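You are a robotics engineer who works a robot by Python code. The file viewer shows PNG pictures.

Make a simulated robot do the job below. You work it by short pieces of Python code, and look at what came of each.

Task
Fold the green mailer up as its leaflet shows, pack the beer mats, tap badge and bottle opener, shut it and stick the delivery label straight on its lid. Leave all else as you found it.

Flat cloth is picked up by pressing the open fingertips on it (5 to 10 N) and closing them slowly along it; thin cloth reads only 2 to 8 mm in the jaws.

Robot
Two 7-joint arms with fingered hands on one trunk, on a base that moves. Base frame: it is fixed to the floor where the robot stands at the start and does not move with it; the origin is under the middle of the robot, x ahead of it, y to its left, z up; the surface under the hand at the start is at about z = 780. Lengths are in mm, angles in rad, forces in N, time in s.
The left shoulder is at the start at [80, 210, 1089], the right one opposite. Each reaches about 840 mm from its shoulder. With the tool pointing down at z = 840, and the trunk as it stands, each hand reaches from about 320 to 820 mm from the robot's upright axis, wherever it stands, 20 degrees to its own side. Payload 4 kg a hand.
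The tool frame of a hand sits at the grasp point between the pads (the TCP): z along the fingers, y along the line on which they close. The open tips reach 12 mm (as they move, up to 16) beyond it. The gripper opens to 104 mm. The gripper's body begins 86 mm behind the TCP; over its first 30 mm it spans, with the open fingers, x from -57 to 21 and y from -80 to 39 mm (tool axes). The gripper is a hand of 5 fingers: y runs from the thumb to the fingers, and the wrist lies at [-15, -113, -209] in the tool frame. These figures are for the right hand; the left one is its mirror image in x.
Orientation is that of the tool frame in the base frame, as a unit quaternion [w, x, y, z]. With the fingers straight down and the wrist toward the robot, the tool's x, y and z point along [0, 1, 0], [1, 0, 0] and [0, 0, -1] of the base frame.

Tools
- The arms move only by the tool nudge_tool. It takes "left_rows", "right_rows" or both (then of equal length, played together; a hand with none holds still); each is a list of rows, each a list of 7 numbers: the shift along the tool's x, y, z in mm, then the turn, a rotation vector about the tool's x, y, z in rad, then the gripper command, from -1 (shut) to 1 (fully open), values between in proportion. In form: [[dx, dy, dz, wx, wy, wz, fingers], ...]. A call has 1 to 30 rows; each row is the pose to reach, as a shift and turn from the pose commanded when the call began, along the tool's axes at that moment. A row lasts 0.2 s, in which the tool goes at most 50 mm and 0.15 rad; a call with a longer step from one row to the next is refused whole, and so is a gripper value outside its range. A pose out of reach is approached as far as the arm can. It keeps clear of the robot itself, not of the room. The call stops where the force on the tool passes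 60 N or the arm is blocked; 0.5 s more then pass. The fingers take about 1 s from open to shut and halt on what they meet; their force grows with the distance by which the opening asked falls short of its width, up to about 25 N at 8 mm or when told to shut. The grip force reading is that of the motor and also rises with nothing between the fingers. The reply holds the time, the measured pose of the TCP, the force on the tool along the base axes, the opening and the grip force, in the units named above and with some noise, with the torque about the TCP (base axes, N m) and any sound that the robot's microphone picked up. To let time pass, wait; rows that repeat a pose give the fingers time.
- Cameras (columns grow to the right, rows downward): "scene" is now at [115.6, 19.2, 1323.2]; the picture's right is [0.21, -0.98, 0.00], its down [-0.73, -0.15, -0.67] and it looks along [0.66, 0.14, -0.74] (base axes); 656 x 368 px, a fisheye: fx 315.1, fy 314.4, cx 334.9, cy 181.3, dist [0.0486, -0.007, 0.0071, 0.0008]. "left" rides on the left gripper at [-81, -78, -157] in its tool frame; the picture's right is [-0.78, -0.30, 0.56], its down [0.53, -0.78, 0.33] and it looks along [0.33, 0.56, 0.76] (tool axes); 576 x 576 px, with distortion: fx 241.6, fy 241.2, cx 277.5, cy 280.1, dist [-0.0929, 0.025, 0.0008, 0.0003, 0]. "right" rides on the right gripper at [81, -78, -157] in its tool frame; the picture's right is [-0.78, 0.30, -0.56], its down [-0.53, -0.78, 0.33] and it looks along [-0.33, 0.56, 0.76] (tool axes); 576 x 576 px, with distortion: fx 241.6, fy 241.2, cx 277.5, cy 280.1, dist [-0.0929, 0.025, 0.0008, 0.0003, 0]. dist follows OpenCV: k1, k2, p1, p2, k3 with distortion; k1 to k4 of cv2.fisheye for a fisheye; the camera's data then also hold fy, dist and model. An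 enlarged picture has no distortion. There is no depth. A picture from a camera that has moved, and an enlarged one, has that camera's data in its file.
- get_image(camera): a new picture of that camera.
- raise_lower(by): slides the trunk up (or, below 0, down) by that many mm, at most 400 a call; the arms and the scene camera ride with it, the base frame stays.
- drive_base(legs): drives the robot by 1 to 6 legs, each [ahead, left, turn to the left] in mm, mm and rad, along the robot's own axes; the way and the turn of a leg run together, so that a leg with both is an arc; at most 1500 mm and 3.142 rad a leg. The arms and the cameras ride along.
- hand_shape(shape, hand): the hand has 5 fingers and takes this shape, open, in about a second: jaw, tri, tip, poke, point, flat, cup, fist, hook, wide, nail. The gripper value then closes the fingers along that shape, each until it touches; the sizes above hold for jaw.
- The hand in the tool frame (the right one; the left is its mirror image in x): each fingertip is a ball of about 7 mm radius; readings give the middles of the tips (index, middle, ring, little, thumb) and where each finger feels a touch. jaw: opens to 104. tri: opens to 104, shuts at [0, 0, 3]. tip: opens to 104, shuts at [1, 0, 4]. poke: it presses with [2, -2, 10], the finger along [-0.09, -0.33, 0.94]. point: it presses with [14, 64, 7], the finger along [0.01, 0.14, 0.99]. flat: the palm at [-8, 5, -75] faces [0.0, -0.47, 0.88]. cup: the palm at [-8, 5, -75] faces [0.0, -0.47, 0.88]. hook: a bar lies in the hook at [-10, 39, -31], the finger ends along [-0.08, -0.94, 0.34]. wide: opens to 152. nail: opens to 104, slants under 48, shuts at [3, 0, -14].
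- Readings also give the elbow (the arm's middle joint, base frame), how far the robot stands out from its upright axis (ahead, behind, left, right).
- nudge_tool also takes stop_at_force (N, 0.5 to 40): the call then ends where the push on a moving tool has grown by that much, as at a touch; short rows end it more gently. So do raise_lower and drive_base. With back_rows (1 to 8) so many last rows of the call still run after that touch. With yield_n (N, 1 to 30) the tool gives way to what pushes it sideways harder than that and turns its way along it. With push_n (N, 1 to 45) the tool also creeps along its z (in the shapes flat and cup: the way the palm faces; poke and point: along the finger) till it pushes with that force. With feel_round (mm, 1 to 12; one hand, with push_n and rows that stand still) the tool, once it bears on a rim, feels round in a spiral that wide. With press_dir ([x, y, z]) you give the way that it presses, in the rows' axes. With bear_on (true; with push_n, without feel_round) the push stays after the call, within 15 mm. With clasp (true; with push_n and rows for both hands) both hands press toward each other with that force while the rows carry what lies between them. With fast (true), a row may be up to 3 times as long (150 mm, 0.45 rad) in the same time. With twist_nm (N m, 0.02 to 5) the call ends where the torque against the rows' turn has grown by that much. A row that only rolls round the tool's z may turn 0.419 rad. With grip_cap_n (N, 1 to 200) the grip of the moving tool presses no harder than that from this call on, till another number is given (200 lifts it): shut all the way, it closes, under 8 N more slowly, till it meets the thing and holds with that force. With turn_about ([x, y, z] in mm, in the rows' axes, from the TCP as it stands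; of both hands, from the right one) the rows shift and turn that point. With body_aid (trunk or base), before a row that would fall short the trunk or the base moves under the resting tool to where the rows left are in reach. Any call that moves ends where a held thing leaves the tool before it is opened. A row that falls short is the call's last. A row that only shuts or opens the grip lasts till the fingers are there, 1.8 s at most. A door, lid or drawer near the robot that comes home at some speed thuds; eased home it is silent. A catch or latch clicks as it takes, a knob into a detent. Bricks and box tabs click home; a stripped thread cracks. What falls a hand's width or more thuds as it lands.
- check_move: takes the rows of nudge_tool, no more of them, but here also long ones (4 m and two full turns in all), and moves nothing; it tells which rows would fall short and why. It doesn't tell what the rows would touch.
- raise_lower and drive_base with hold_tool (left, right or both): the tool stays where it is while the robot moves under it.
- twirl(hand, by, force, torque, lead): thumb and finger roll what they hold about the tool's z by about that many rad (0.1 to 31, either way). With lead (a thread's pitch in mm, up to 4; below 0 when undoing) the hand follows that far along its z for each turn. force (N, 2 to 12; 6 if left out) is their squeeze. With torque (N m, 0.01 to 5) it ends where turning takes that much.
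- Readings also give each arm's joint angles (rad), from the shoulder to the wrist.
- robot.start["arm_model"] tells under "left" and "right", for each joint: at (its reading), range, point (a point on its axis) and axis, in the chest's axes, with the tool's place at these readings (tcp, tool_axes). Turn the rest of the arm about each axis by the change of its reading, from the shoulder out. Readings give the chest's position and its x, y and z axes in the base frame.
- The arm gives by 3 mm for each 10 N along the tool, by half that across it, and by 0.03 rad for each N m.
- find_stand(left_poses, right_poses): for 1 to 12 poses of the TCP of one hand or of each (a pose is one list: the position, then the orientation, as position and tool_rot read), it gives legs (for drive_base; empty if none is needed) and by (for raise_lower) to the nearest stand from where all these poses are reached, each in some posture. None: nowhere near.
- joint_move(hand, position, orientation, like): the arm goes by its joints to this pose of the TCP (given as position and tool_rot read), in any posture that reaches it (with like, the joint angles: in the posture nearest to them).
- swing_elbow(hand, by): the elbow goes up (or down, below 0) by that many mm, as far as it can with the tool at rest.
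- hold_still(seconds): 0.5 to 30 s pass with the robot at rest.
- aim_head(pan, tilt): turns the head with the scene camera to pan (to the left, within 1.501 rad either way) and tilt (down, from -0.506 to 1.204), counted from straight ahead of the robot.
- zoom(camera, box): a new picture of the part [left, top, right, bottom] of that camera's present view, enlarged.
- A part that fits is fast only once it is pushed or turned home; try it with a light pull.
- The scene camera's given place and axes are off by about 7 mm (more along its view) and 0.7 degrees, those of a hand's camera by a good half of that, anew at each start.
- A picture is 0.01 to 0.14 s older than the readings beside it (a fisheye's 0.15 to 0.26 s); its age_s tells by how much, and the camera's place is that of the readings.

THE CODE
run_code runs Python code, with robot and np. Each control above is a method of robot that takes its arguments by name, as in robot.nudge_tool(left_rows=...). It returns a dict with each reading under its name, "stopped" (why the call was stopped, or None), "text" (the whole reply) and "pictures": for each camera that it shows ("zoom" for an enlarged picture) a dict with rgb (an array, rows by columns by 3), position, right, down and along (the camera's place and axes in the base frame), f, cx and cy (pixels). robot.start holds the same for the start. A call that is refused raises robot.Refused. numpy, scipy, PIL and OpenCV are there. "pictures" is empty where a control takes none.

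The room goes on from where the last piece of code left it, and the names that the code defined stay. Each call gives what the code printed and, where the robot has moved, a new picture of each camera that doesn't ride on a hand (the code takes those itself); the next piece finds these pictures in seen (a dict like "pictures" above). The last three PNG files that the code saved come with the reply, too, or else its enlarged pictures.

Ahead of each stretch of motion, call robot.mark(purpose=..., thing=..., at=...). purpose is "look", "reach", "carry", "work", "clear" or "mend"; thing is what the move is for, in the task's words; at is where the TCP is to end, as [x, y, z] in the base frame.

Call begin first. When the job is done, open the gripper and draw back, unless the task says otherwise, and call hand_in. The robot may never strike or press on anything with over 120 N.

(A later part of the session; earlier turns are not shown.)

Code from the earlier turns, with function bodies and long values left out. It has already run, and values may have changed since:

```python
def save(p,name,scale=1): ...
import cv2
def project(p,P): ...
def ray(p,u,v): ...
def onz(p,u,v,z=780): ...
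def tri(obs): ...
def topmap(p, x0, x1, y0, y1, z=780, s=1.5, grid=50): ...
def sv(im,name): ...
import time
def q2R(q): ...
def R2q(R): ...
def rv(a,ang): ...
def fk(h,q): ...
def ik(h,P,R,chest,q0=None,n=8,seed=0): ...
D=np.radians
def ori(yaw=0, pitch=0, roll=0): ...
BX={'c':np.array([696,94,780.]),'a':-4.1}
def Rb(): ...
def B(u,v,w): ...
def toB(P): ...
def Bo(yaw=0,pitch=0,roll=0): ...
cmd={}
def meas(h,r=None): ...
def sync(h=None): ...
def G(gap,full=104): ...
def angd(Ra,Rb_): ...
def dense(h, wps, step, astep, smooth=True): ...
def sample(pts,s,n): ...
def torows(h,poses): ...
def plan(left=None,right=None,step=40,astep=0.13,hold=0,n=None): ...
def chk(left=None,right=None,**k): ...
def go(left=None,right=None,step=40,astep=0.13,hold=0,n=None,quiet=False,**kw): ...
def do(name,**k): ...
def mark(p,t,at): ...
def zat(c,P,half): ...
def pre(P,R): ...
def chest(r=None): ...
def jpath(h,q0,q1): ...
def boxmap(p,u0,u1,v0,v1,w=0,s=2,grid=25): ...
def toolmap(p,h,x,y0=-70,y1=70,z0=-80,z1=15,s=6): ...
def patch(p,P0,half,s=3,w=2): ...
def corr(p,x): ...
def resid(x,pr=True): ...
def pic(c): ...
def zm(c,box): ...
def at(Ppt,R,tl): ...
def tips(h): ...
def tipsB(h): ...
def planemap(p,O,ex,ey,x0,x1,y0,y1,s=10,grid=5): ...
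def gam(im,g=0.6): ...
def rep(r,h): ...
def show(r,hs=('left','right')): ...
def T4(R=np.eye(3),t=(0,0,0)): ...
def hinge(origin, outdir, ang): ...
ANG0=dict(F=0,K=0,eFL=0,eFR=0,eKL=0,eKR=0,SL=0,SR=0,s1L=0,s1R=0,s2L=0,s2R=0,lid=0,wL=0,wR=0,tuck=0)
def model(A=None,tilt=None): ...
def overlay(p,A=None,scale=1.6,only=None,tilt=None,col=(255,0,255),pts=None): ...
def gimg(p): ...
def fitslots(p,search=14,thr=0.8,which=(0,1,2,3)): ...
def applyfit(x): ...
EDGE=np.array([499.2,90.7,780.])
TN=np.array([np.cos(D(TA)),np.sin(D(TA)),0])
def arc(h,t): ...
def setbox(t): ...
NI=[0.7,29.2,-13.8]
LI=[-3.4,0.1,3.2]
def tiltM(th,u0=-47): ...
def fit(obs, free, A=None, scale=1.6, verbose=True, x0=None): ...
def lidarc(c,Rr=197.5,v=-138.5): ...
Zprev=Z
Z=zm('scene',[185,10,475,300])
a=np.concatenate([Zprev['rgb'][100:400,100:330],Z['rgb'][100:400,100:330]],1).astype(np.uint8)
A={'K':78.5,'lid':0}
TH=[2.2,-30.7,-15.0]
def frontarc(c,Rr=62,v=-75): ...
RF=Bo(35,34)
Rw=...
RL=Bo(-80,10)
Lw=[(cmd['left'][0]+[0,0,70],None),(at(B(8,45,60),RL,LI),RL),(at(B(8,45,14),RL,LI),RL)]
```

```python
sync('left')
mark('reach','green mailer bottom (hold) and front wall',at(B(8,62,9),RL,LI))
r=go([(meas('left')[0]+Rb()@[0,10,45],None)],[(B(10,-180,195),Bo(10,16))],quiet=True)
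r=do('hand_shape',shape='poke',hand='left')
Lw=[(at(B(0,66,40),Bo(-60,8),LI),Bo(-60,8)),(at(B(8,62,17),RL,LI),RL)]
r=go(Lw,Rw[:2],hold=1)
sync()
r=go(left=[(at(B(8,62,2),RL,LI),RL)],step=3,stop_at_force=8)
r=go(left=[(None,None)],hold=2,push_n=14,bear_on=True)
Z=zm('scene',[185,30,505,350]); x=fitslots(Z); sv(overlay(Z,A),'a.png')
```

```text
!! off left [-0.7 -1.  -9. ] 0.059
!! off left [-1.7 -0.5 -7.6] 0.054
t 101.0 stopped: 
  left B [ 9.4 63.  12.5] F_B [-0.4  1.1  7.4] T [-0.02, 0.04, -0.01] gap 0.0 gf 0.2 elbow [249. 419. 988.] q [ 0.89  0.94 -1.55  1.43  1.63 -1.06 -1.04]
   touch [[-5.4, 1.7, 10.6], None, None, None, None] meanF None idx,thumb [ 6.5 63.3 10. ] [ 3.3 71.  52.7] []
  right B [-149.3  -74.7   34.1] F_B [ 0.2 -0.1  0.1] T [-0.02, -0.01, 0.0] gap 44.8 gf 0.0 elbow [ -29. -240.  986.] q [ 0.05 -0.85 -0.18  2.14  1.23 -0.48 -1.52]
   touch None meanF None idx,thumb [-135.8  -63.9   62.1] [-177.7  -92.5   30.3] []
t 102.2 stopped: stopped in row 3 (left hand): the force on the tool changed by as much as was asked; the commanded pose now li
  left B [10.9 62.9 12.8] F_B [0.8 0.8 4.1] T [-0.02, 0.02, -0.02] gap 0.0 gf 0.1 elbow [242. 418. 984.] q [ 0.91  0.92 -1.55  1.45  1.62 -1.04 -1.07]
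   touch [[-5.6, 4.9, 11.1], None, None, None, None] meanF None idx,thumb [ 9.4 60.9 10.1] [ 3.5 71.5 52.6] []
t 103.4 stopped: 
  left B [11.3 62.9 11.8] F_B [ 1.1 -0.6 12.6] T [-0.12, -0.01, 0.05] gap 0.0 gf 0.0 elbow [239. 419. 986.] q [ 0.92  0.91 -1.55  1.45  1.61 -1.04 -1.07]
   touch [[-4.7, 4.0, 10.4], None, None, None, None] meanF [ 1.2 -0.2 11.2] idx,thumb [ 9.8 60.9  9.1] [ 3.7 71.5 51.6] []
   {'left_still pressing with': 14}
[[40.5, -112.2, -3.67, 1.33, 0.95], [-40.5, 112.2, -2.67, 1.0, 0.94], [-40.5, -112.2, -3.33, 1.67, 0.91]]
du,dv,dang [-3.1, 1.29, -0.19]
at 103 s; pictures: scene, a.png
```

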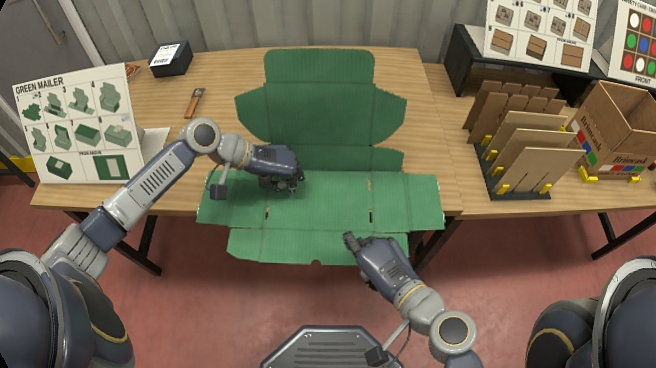

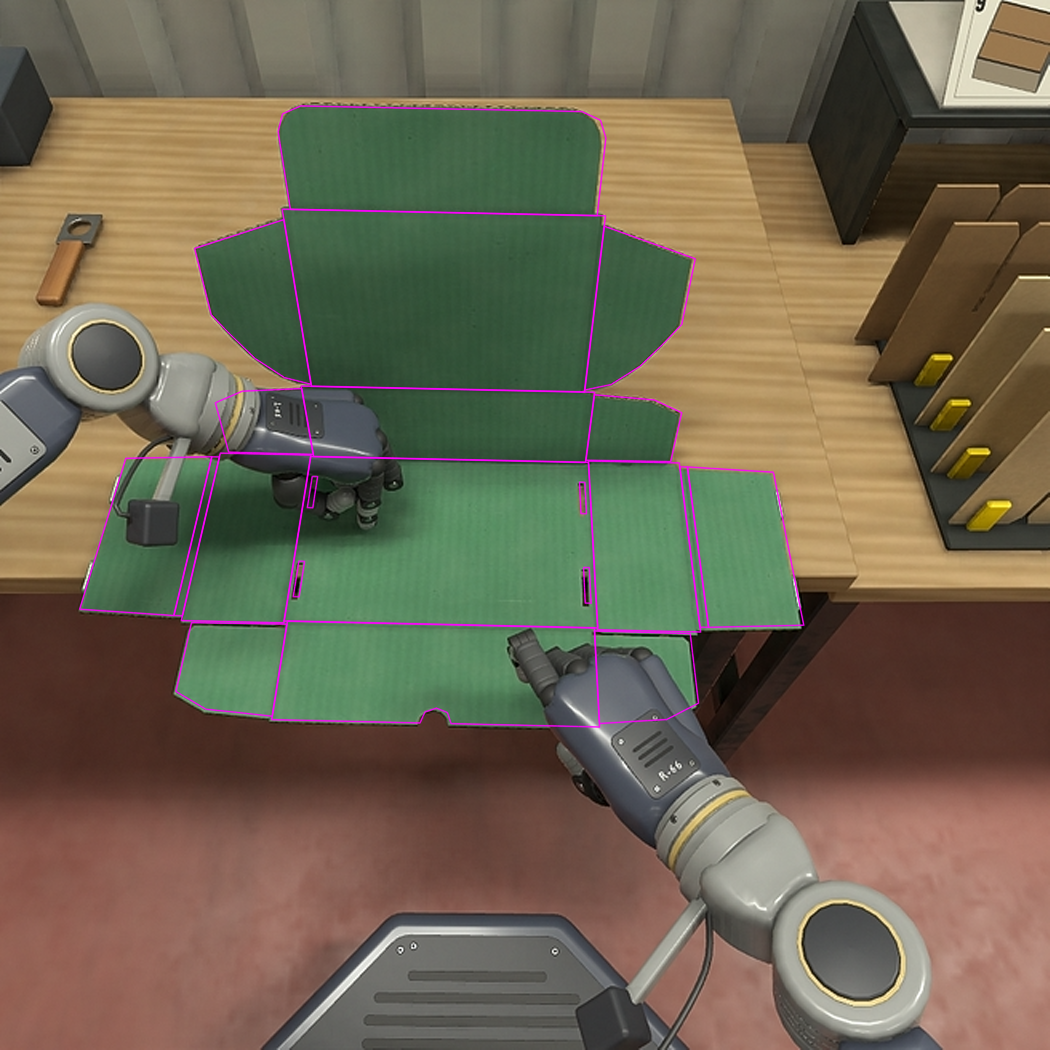

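```python
applyfit(x)
r=go(left=[(None,None)],hold=1,push_n=22,bear_on=True,quiet=True)
mark('work','green mailer front wall',frontarc(130)[0])
r=go(right=[(at(B(-172,-90,-11),RF,TH),RF),(at(B(-140,-75,-11),RF,TH),RF)],step=16,quiet=True)
r=go(right=[frontarc(c) for c in np.linspace(0,60,7)],step=9,hold=2); show(r,['left'])
Z=zm('scene',[215,80,465,330]); sv(overlay(Z,dict(A,F=60)),'a.png')
```

```text
t 107.9 stopped: 
  right B [-87.  -58.4  49. ] F_B [-1.5  0.4 -3.6] T [0.06, -0.09, -0.02] gap 44.5 gf 0.1 elbow [  32. -172.  929.] q [ 0.45 -0.58 -0.56  2.16  0.45 -0.8  -0.87]
   touch [None, None, None, None, [-1.2, -24.0, -15.7]] meanF [-2.4 -0.8 -4.1] idx,thumb [-70.2 -45.4  74.1] [-114.3  -75.3   50.1] []
   {'left_still pressing with': 22}
t 107.9 stopped: 
  left B [12.8 61.  13.2] F_B [ 0.4 -2.  23.1] T [-0.15, 0.06, 0.02] gap 0.0 gf 0.1 elbow [237. 417. 982.] q [ 0.92  0.91 -1.55  1.45  1.61 -1.04 -1.07]
   touch [[-5.6, 3.9, 11.0], None, None, None, None] meanF [ 0.6 -2.  22.6] idx,thumb [11.1 58.6  9.9] [ 5.  69.6 53. ] []
   {'left_still pressing with': 22}
at 108 s; pictures: scene, a.png
```

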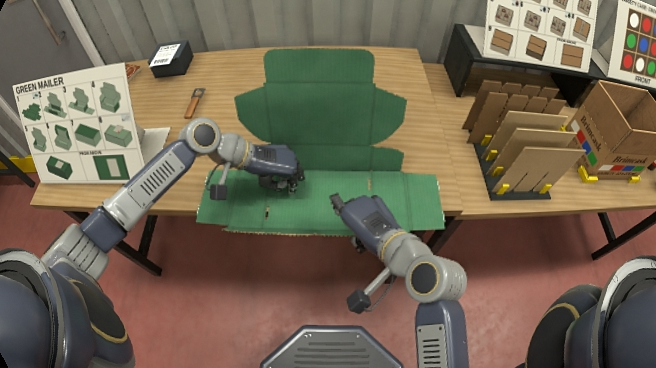

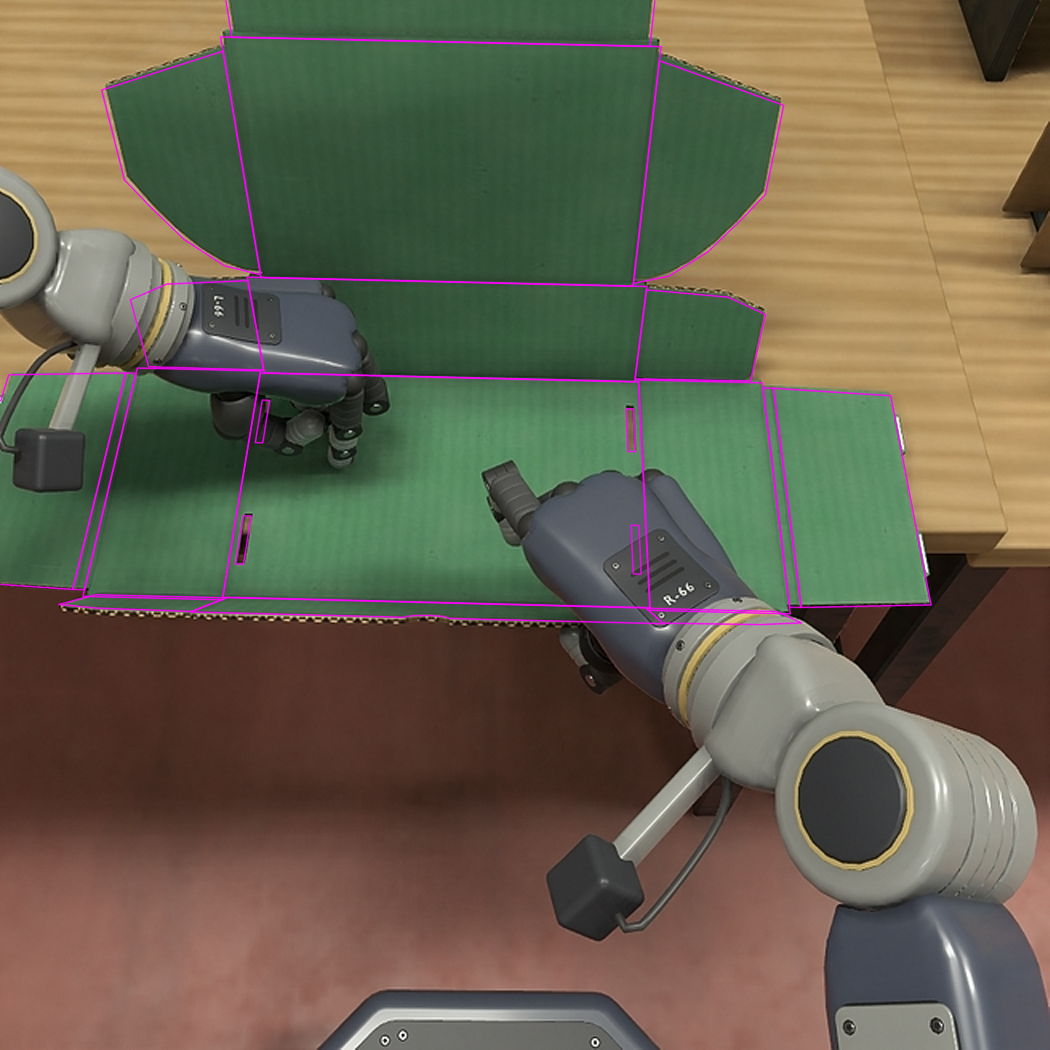

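```python
r=go(right=[frontarc(c) for c in np.linspace(68,131,8)],step=10,hold=8); show(r,['left'])
Z=zm('scene',[215,80,465,330]); sv(overlay(Z,dict(A,F=130)),'a.png')
mark('clear','green mailer front wall',frontarc(66)[0])
r=go(right=[frontarc(c,64) for c in np.linspace(122,66,7)],step=12,hold=2)
Z=zm('scene',[215,80,465,330]); sv(overlay(Z,dict(A,F=85)),'b.png')
```

```text
t 111.2 stopped: 
  right B [-15.4 -56.7  44.9] F_B [-3.   1.6  1.7] T [-0.06, 0.0, -0.1] gap 44.6 gf 0.0 elbow [ 214. -236.  872.] q [ 0.64  0.09 -1.04  1.96  0.21 -1.2  -0.15]
   touch [None, None, None, None, [-1.7, -24.1, -6.9]] meanF [-4.3  0.9  1.7] idx,thumb [  6.5 -40.2  63.1] [-42.5 -75.   55.3] []
   {'left_still pressing with': 22}
t 111.2 stopped: 
  left B [13.6 60.7 12.3] F_B [ 2.3 -1.6 20. ] T [-0.17, 0.01, 0.02] gap 0.0 gf 0.0 elbow [240. 417. 984.] q [ 0.92  0.91 -1.55  1.45  1.61 -1.04 -1.08]
   touch [[-4.4, 3.6, 9.3], None, None, None, None] meanF [ 1.6 -1.6 21. ] idx,thumb [11.6 60.4  9.3] [ 5.8 69.3 52.1] []
   {'left_still pressing with': 22}
t 114.6 stopped: 
  right B [-80.5 -57.   54.7] F_B [-0.9 -0.6  0.6] T [0.02, 0.02, 0.03] gap 44.5 gf 0.1 elbow [  45. -175.  920.] q [ 0.46 -0.53 -0.59  2.17  0.38 -0.85 -0.79]
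   touch None meanF [0.4 0.1 0. ] idx,thumb [-63.2 -43.5  79.2] [-109.   -76.2   56.6] []
   {'left_still pressing with': 22}
at 115 s; pictures: scene, a.png, b.png
```

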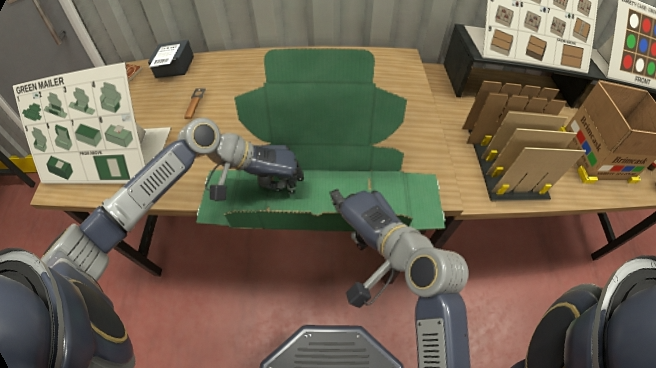

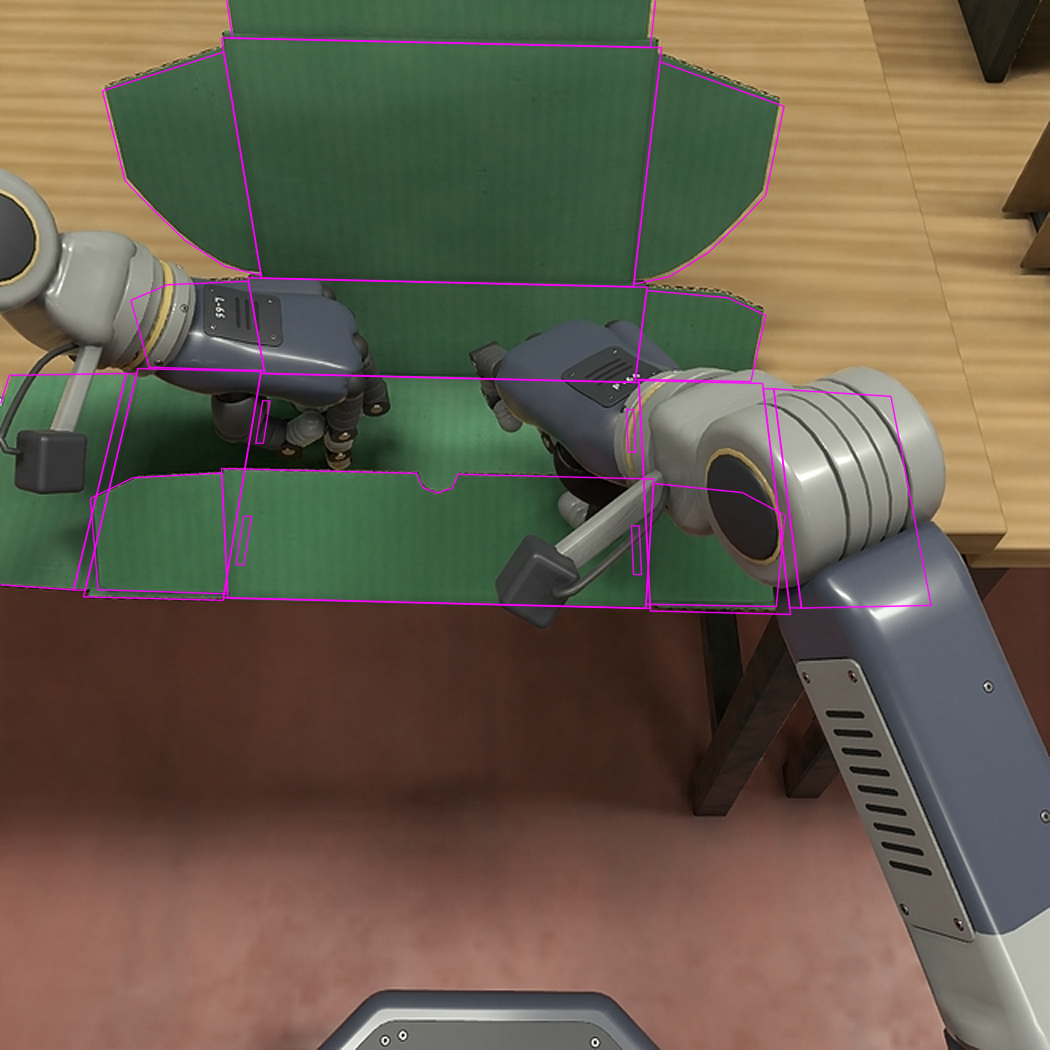

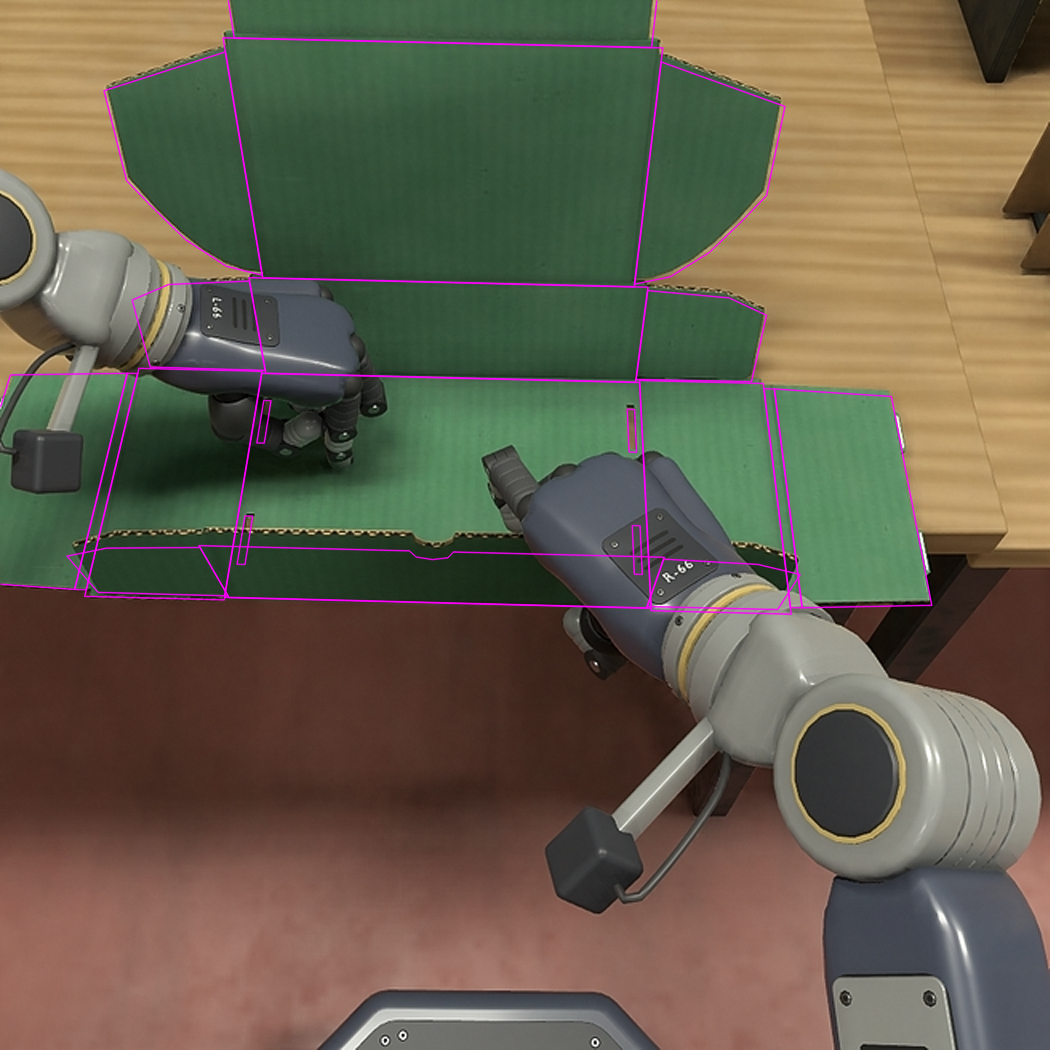

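```python
d=fit([(Z,'eFL',2,73,544),(Z,'eFR',2,797,559),(Z,'F',2,457,534),(Z,'F',6,413,533)],['F'],dict(A,F=92)); A['F']=d['F']
JI=[6.1,58.0,2.8]
def earpt(n,ang,r,h,off=8.3,AA=None):
    # ball centre on the outer face of ear n at fold angle ang
    a=dict(A if AA is None else AA); a[n]=ang; P=model(a)[n]; ex=P[1]-P[0]; ex/=np.linalg.norm(ex); ey=P[4]-P[0]; ey/=np.linalg.norm(ey)
    ex=ex-ey*(ex@ey); ex/=np.linalg.norm(ex)
    a[n]=ang+1; nin=model(a)[n][1]-P[1]; nin/=np.linalg.norm(nin)
    return P[0]+ex*r+ey*(h-2.5)-nin*off
for ang in (0,45,90,122): print(ang,toB(earpt('eFR',ang,52,45)),toB(earpt('eKR',ang,58,42)))
def earR(n,ang,r,h,yaw,pitch=15): R=Bo(yaw,pitch); return (at(earpt(n,ang,r,h),R,JI),R)
sync('right')
W1=[(B(-95,-90,105),Bo(32,20)),(B(-150,-185,85),Bo(25,15))]
W2=[earR('eFR',-14,50,45,25)]+[earR('eFR',a,52,45,np.interp(a,[0,120],[25,45])) for a in range(0,121,15)]
W3=[earR('eKR',-12,60,42,25)]+[earR('eKR',a,58,42,np.interp(a,[0,120],[25,40])) for a in range(0,121,15)]
chk(right=W1+W2+W3,step=50,astep=0.15)
```

```text
{'F': 92.7} res px [-3.0, -2.0, 1.0, 1.0, -47.0, -2.0, 41.0, 0.0]
0 [ -82.7 -168.1   46.3] [  93.  -174.1   40.5]
45 [ -43.5 -158.7   44.5] [  50.4 -162.9   49.2]
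90 [ -22.4 -124.3   43.5] [  28.  -124.3   53.7]
122 [-25.9 -95.4  43.7] [ 32.3 -92.3  52.9]
every row is in reach
right fingertips at the last pose, as now bent (base frame): [[560.0, -36.0, 842.0], [539.0, -73.0, 865.0], [549.0, -88.0, 872.0], [555.0, -97.0, 878.0], [521.0, -79.0, 827.0]]
at 115 s; pictures: scene
```

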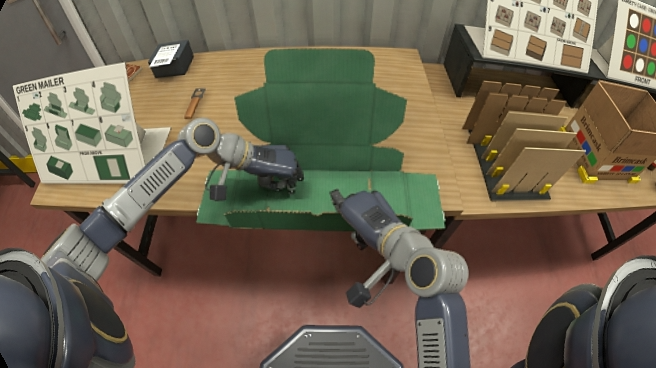

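```python
from matplotlib.path import Path as MPath
from scipy.spatial import cKDTree
```

```text
Traceback (most recent call last):
  File "code52", line 2, in <module>
    from matplotlib.path import Path as MPath
ModuleNotFoundError: No module named 'matplotlib'
at 115 s; pictures: none, as the robot has not moved
```

```python
from scipy.spatial import cKDTree
def cloud(P,d=3.0):
    ex=P[1]-P[0]; ex/=np.linalg.norm(ex); n=np.cross(ex,P[-1]-P[0]); n/=np.linalg.norm(n); ey=np.cross(n,ex)
    Q=np.c_[(P-P[0])@ex,(P-P[0])@ey]; lo=Q.min(0); hi=Q.max(0)
    m=np.zeros((int((hi[1]-lo[1])/d)+2,int((hi[0]-lo[0])/d)+2),np.uint8); cv2.fillPoly(m,[np.round((Q-lo)/d).astype(np.int32)],1)
    m=cv2.erode(m,np.ones((3,3),np.uint8),borderValue=0); yy,xx=np.nonzero(m)
    pts=P[0]+(xx*d+lo[0])[:,None]*ex+(yy*d+lo[1])[:,None]*ey
    e=[np.linspace(a,b,int(np.linalg.norm(b-a)/2)+2) for a,b in zip(P,np.roll(P,-1,0))]
    return np.concatenate([pts]+e)
def chain(name,pts,rad):
    out=[]
    for a,b,ra,rb in zip(pts,pts[1:],rad,rad[1:]):
        a=np.array(a,float);b=np.array(b,float); n=int(np.linalg.norm(b-a)/4)+1
        out+=[(name,a+(b-a)*t,ra+(rb-ra)*t) for t in np.linspace(0,1,n+1)]
    return out
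FO={'idx':[(10,28,-78),(8,47,-38),(7,53,-14),(6,58,3)],'mid':[(-9,30,-80),(-10,62,-44),(-11,65,-16),(-11,59,4)],'ring':[(-27,27,-79),(-28,58,-46),(-28,63,-20),(-28,60,0)],'lit':[(-45,20,-80),(-45,45,-55),(-44,53,-36),(-43,57,-19)],'th':[(0,-45,-90),(0,-52,-55),(0,-57,-22),(0,-60,2)]}
FC={'idx':[(10,28,-78),(8,28,-35),(7,18,-12),(6,7,4)],'mid':[(-9,30,-80),(-10,33,-35),(-11,21,-11),(-11,7,4)],'ring':[(-27,27,-79),(-28,32,-38),(-27,21,-15),(-27,8,0)],'lit':[(-45,20,-80),(-44,25,-46),(-43,19,-28),(-42,10,-12)],'th':[(0,-45,-90),(0,-35,-52),(0,-21,-19),(0,-8,3)]}
CURL={'mid':[(-9,30,-80),(-10,27,-33),(-9,0,-33),(-9,-4,-48)],'ring':[(-27,27,-79),(-26,22,-38),(-25,-3,-39),(-25,-7,-55)],'lit':[(-45,20,-80),(-41,16,-46),(-38,-4,-47),(-37,-8,-62)]}
def handpts(h,shape,gap=104):
    t=gap/104; F={k:np.array(FC[k])*(1-t)+np.array(FO[k])*t for k in FO}
    if shape in('poke','point','tip','nail'): F.update(CURL)
    if shape=='poke': F['idx']=[(10,28,-78),(7,17,-36),(5,7,-14),(3.4,0,3)]; F['th']=[(0,-38,-90),(5,-38,-58),(8,-24,-32),(6,-3,-41)]
    if shape=='point': F['idx']=[(10,28,-78),(12,52,-42),(13,60,-18),(14,63,0)]; F['th']=[(0,-38,-90),(5,-38,-58),(8,-24,-32),(6,-3,-41)]
    out=[]
    for k in F: out+=chain(k,F[k],[20,12,9,7] if k=='th' else [11,9,8.5,7])
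    for x in (8,-15,-40): out+=chain('palm',[(x,22,-85),(x*0.6-6,-25,-115),(x*0.3-10,-62,-145)],[15,20,26])
    out+=chain('wrist',[(-15,-65,-148),(-15,-113,-209)],[35,48])+chain('cam',[(20,-80,-165),(81,-78,-157),(88,-90,-172)],[10,22,24])
    s=np.array([-1 if h=='left' else 1,1,1])
    return [o[0] for o in out],np.array([o[1]*s for o in out]),np.array([o[2] for o in out])
def clear(h,pose,shape,gap,AA,lim=6,other=None):
    nm,C,rad=handpts(h,shape,gap); W=C@pose[1].T+pose[0]; res={}
    for n,P in model(AA).items():
        if n.startswith('slot'): continue
        d=cKDTree(cloud(P)).query(W)[0]-rad-1
        for i in np.nonzero(d<lim)[0]: res[(nm[i],n)]=min(res.get((nm[i],n),99),d[i])
    d=np.where((W-EDGE)@TN>0,W[:,2]-780,np.hypot(np.maximum(W[:,2]-780,0),(W-EDGE)@TN))-rad
    for i in np.nonzero(d<lim)[0]: res[(nm[i],'table')]=min(res.get((nm[i],'table'),99),d[i])
    if other:
        n2,C2,r2=handpts(other[0],other[2],other[3]); W2=C2@other[1][1].T+other[1][0]
        d=np.linalg.norm(W[:,None]-W2[None],axis=2)-rad[:,None]-r2[None]; i,j=np.unravel_index(d.argmin(),d.shape)
        if d.min()<25: res[(nm[i],'other '+n2[j])]=d.min()
    return ' '.join(f'{a}/{b}:{v:.0f}' for (a,b),v in res.items())
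oL=('left',meas('left'),'poke',0)
for a in (-14,0,30,60,90,120): print('eFR',a,clear('right',earR('eFR',a,52,45,np.interp(a,[0,120],[25,45])),'jaw',104,dict(A,eFR=max(a,0)),other=oL))
for a in (-14,0,30,60,90,120): print('eKR',a,clear('right',earR('eKR',a,58,42,np.interp(a,[0,120],[25,40])),'jaw',104,dict(A,eFR=83,eKR=max(a,0)),other=oL))
```

```text
eFR -14 mid/eFR:3 ring/eFR:1
eFR 0 idx/eFR:0 mid/eFR:-8 ring/eFR:4
eFR 30 idx/eFR:0 mid/eFR:-2
eFR 60 idx/eFR:0 mid/eFR:5
eFR 90 idx/eFR:0
eFR 120 idx/eFR:-0
eKR -14 idx/eKR:-7 th/s2R:-1 th/table:1
eKR 0 idx/eKR:-7 mid/eKR:5 th/s2R:2 th/table:4
eKR 30 idx/eKR:-8
eKR 60 idx/eKR:-3
eKR 90 idx/eKR:0
eKR 120 idx/eKR:0 mid/eKR:5
at 115 s; pictures: none, as the robot has not moved
```

```python
for a in (-14,0,30,60): print('eKR',a,clear('right',earR('eKR',a,58,47,25,6),'jaw',104,dict(A,eFR=83,eKR=max(a,0)),other=oL))
mark('reach','green mailer front right ear',earR('eFR',-20,50,45,25)[0])
r=go(right=[(B(-90,-70,95),Bo(33,22)),(B(-165,-170,85),Bo(25,15))],quiet=True)
r=do('hand_shape',shape='jaw',hand='right'); sync('right')
r=go(right=[earR('eFR',-28,54,45,25)],step=30,quiet=True)
mark('work','green mailer front right ear',earR('eFR',120,52,45,45)[0])
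r=go(right=[earR('eFR',a,52,45,np.interp(a,[0,120],[25,45])) for a in np.linspace(-12,120,12)],step=11,hold=3); show(r,['left'])
Z=zm('scene',[260,120,440,300]); sv(overlay(Z,dict(A,eFR=120)),'a.png')
pr_=pic('right'); sv(overlay(pr_,dict(A,eFR=120)),'b.png')
```

```text
eKR -14 idx/eKR:-1
eKR 0 idx/eKR:-8
eKR 30 idx/eKR:-8
eKR 60 idx/eKR:-4
!! off right [  4.7 -13.7   3. ] 0.064
t 121.6 stopped: 
  right B [ -58.3 -155.8   34.3] F_B [ -2.  -22.4   5.3] T [0.51, -0.19, -1.34] gap 103.1 gf 0.1 elbow [ 118. -217.  883.] q [ 0.12 -0.23  0.04  2.08  0.7  -1.23 -0.89]
   touch [None, [-12.3, 63.1, 11.1], [-30.1, 67.4, 0.7], None, None] meanF [ -1.8 -21.9   5.3] idx,thumb [ -22.2 -117.3   45.2] [-102.  -194.5   17.3] []
   {'left_still pressing with': 22}
t 121.6 stopped: 
  left B [15.1 66.  12.9] F_B [ 1.5  9.7 24.2] T [0.06, 0.15, -0.1] gap 0.0 gf 0.1 elbow [237. 418. 984.] q [ 0.92  0.92 -1.55  1.45  1.61 -1.05 -1.07]
   touch [[-6.0, -3.2, 7.4], None, None, None, None] meanF [ 1.2 10.3 24.3] idx,thumb [10.9 70.8 11.6] [ 8.7 74.6 52.4] []
   {'left_still pressing with': 22}
at 122 s; pictures: scene, a.png, b.png
```

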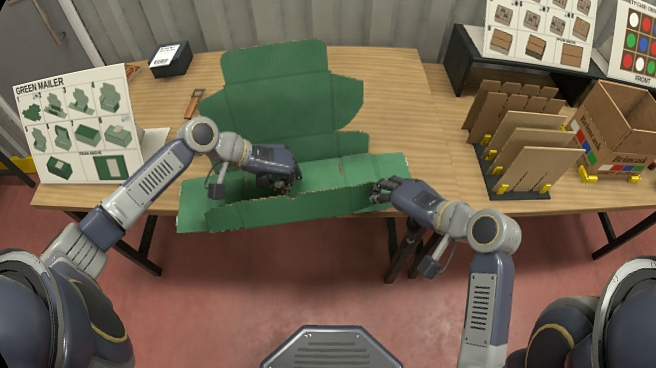

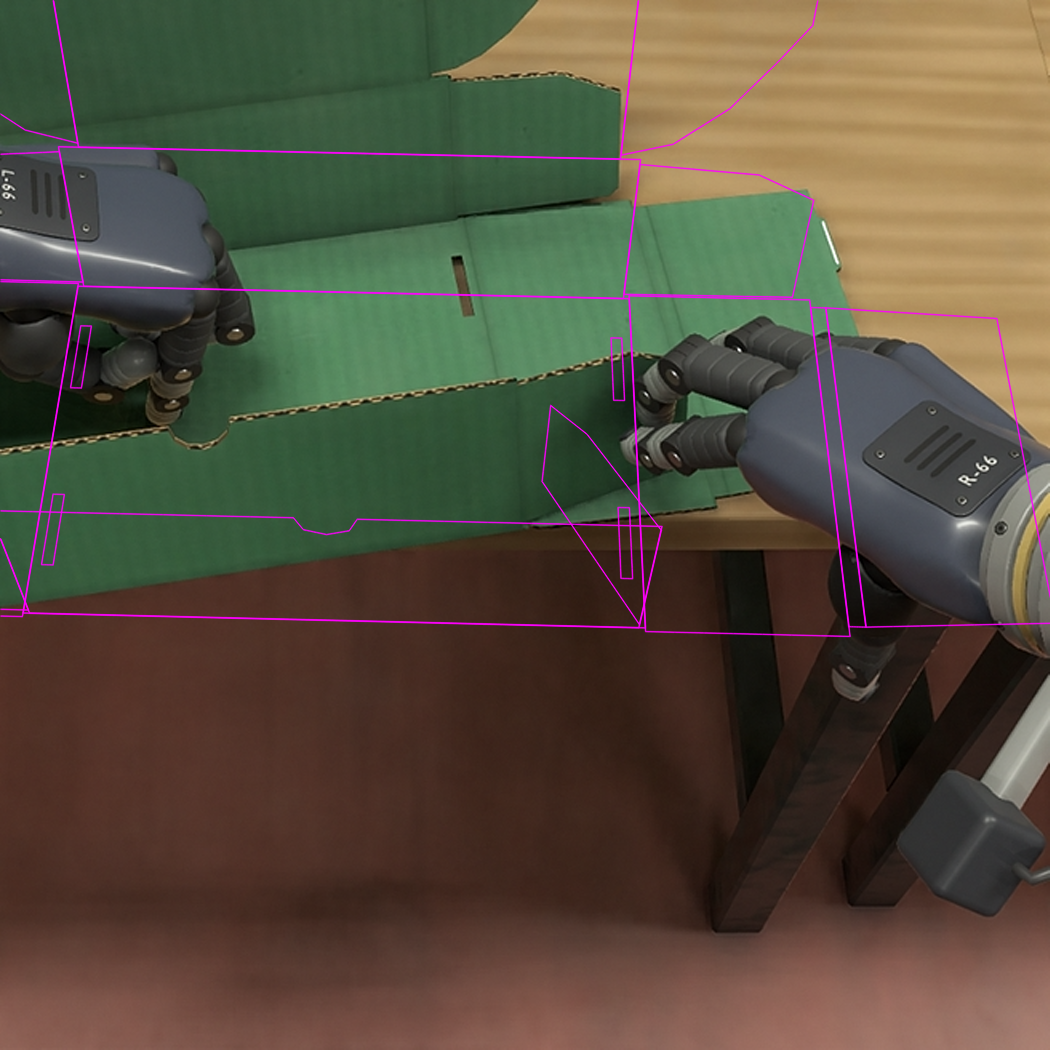

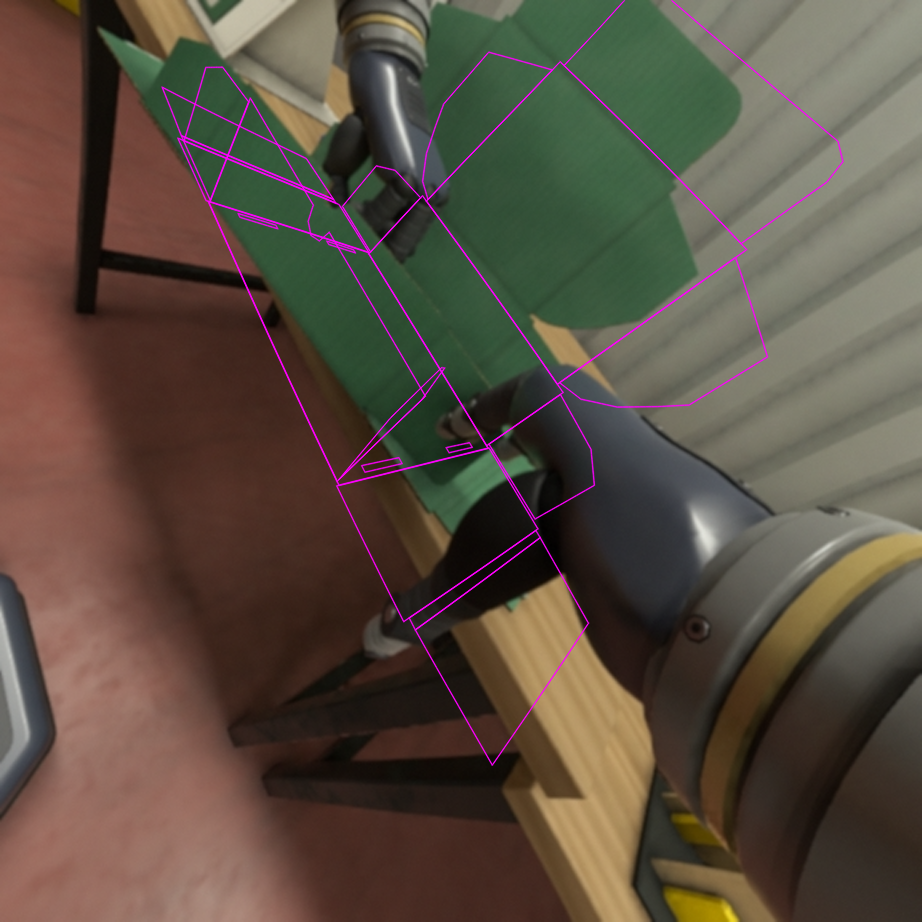

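```python
mark('mend','green mailer front right ear',cmd['right'][0]+Rb()@[-25,-55,10])
P=cmd['right'][0]
r=go(right=[(P+Rb()@[0,-28,0],None),(P+Rb()@[-30,-60,15],None)],step=14,hold=1); show(r,['left'])
Z=zm('scene',[165,30,465,330]); sv(overlay(Z,A),'a.png')
pr_=pic('right'); save(pr_,'b.png',1.6)
```

```text
t 123.3 stopped: 
  right B [ -91.1 -203.    47.4] F_B [-0.  -0.2 -0.4] T [0.01, -0.02, 0.0] gap 103.1 gf 0.1 elbow [ 115. -204.  881.] q [ 0.22 -0.24  0.21  2.14  0.87 -1.49 -1.07]
   touch None meanF None idx,thumb [ -57.2 -162.3   57.4] [-132.7 -244.4   31.5] []
   {'left_still pressing with': 22}
t 123.3 stopped: 
  left B [15.2 65.7 11.1] F_B [ 0.7  8.3 24.4] T [-0.01, 0.14, -0.02] gap 0.0 gf 0.0 elbow [238. 421. 982.] q [ 0.92  0.91 -1.55  1.45  1.61 -1.04 -1.07]
   touch [[-6.4, 0.9, 9.6], None, None, None, None] meanF None idx,thumb [11.5 68.5  9. ] [ 8.2 75.  50.9] []
   {'left_still pressing with': 22}
at 123 s; pictures: scene, a.png, b.png
```

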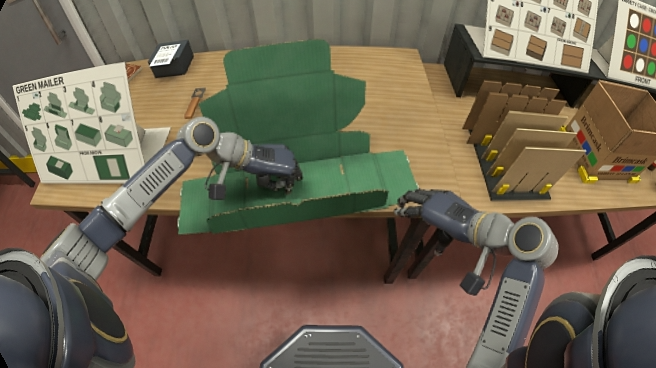

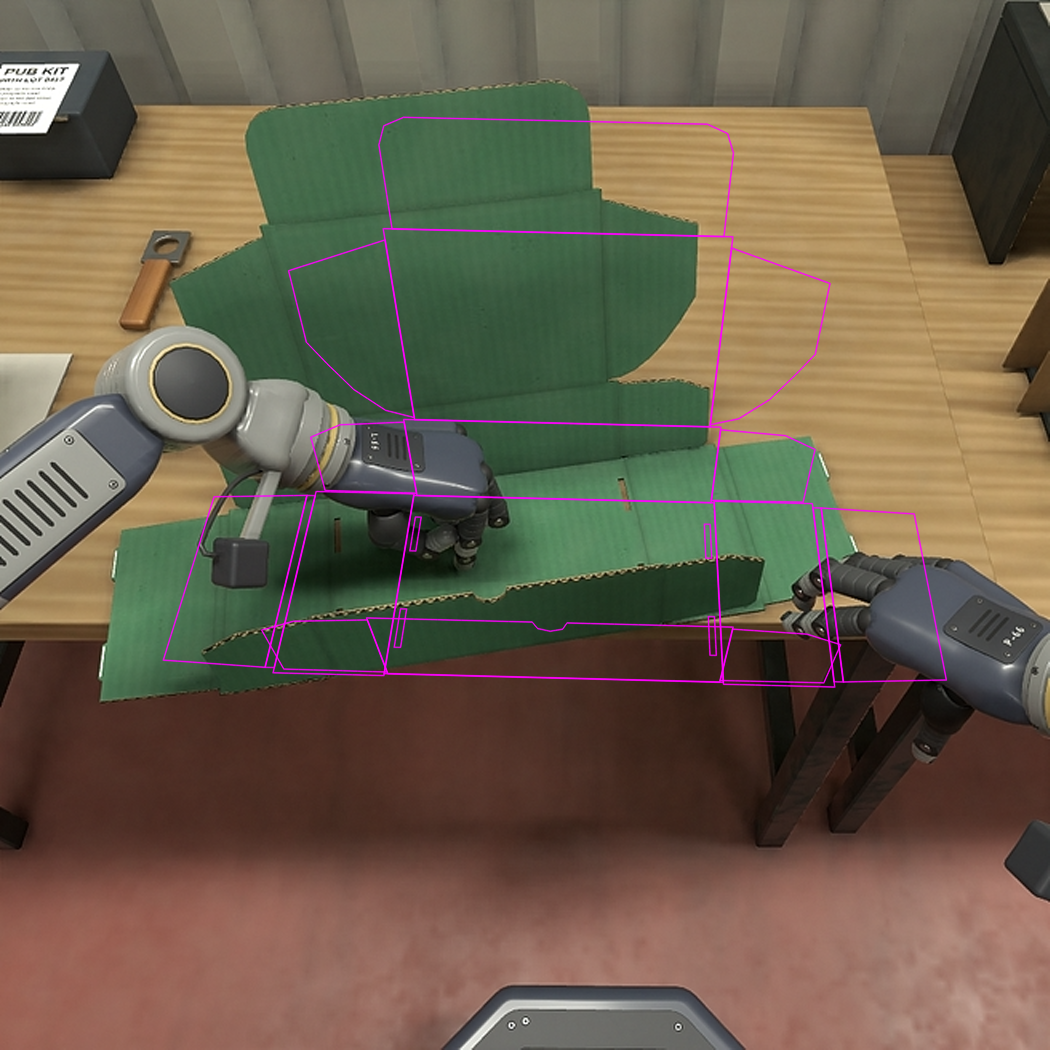

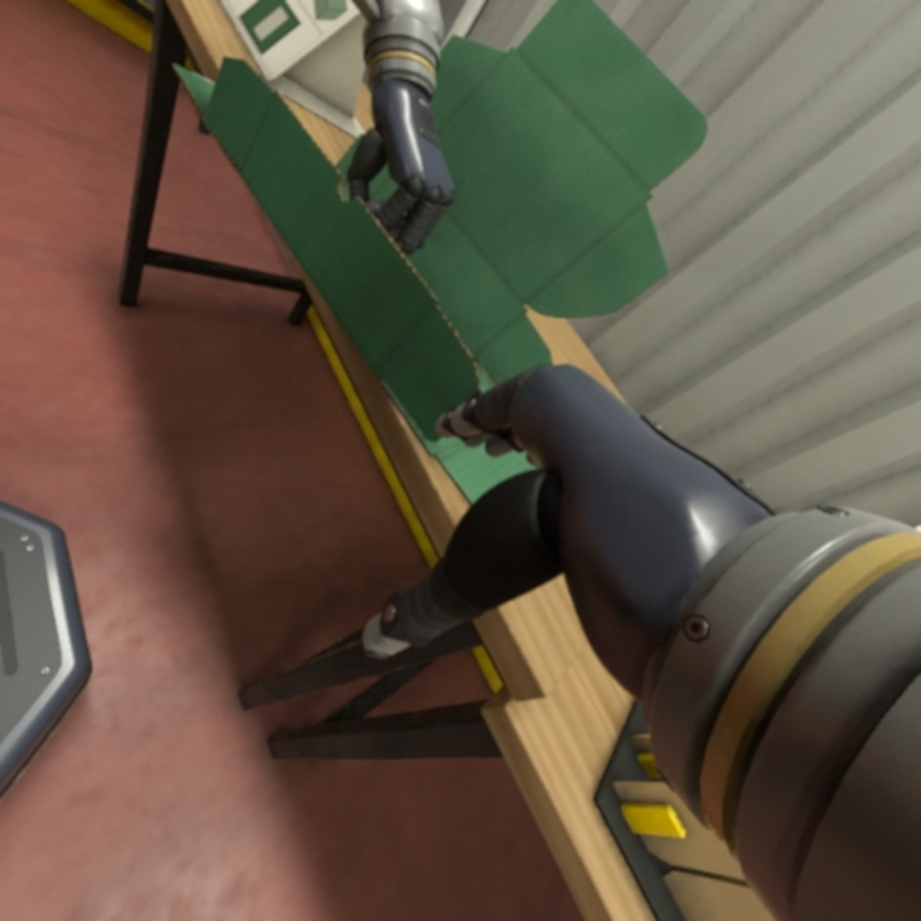

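```python
d=fit([(Z,'s2L',2,100,701),(Z,'s2L',1,120,531),(Z,'s2R',2,812,436),(Z,'wR',5,698,223),(Z,'wL',5,170,285),(Z,'lid',1,601,189),(Z,'lid',2,260,226),(Z,'eFR',2,763,562),(Z,'eFL',2,203,656),(Z,'F',2,471,596),(Z,'F',6,506,592),(Z,'eKR',2,709,391)],['du','dv','da','K','F','eFR'],A)
def applyd(d):
    BX['c']=B(d.get('du',0),d.get('dv',0),0); BX['a']+=d.get('da',0); A.update({k:v for k,v in d.items() if k in ANG0})
applyd(d); print(BX,A); x=fitslots(Z,which=(0,1))
def edge_u(v): return -((B(0,v,0)-EDGE)@TN)/(Rb()[:,0]@TN)
print([round(edge_u(v)) for v in (-250,-120,0,120,250)])
sv(overlay(Z,A),'a.png')
z1=zat('scene',B(-76,-150,15),32); sv(gam(overlay(z1,A,only=[]),0.7),'b.png')
z2=zat('right',B(-76,-150,10),50); save(z2,'c.png',1.5)
```

```text
{'du': 20.6, 'dv': 54.1, 'da': 11.5, 'K': 77.5, 'F': 90.0, 'eFR': 4.1} res px [-1.0, 1.0, 0.0, 1.0, -2.0, 2.0, 1.0, 0.0, -3.0, -3.0, 1.0, 1.0, -1.0, -0.0, 2.0, -1.0, -3.0, -3.0, 2.0, 1.0, 1.0, 0.0, 1.0, -2.0]
{'c': array([546.6, 136.4, 780. ]), 'a': np.float64(19.431938934864604)} {'K': 77.5, 'lid': 0, 'F': 90.0, 'eFR': 4.1}
[[40.5, 112.2, -2.33, -0.67, 0.95], [40.5, -112.2, -1.67, 0.33, 0.95]]
du,dv,dang [-2.0, -0.29, 0.17]
[-99, -76, -55, -34, -11]
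at 123 s; pictures: a.png, b.png, c.png
```

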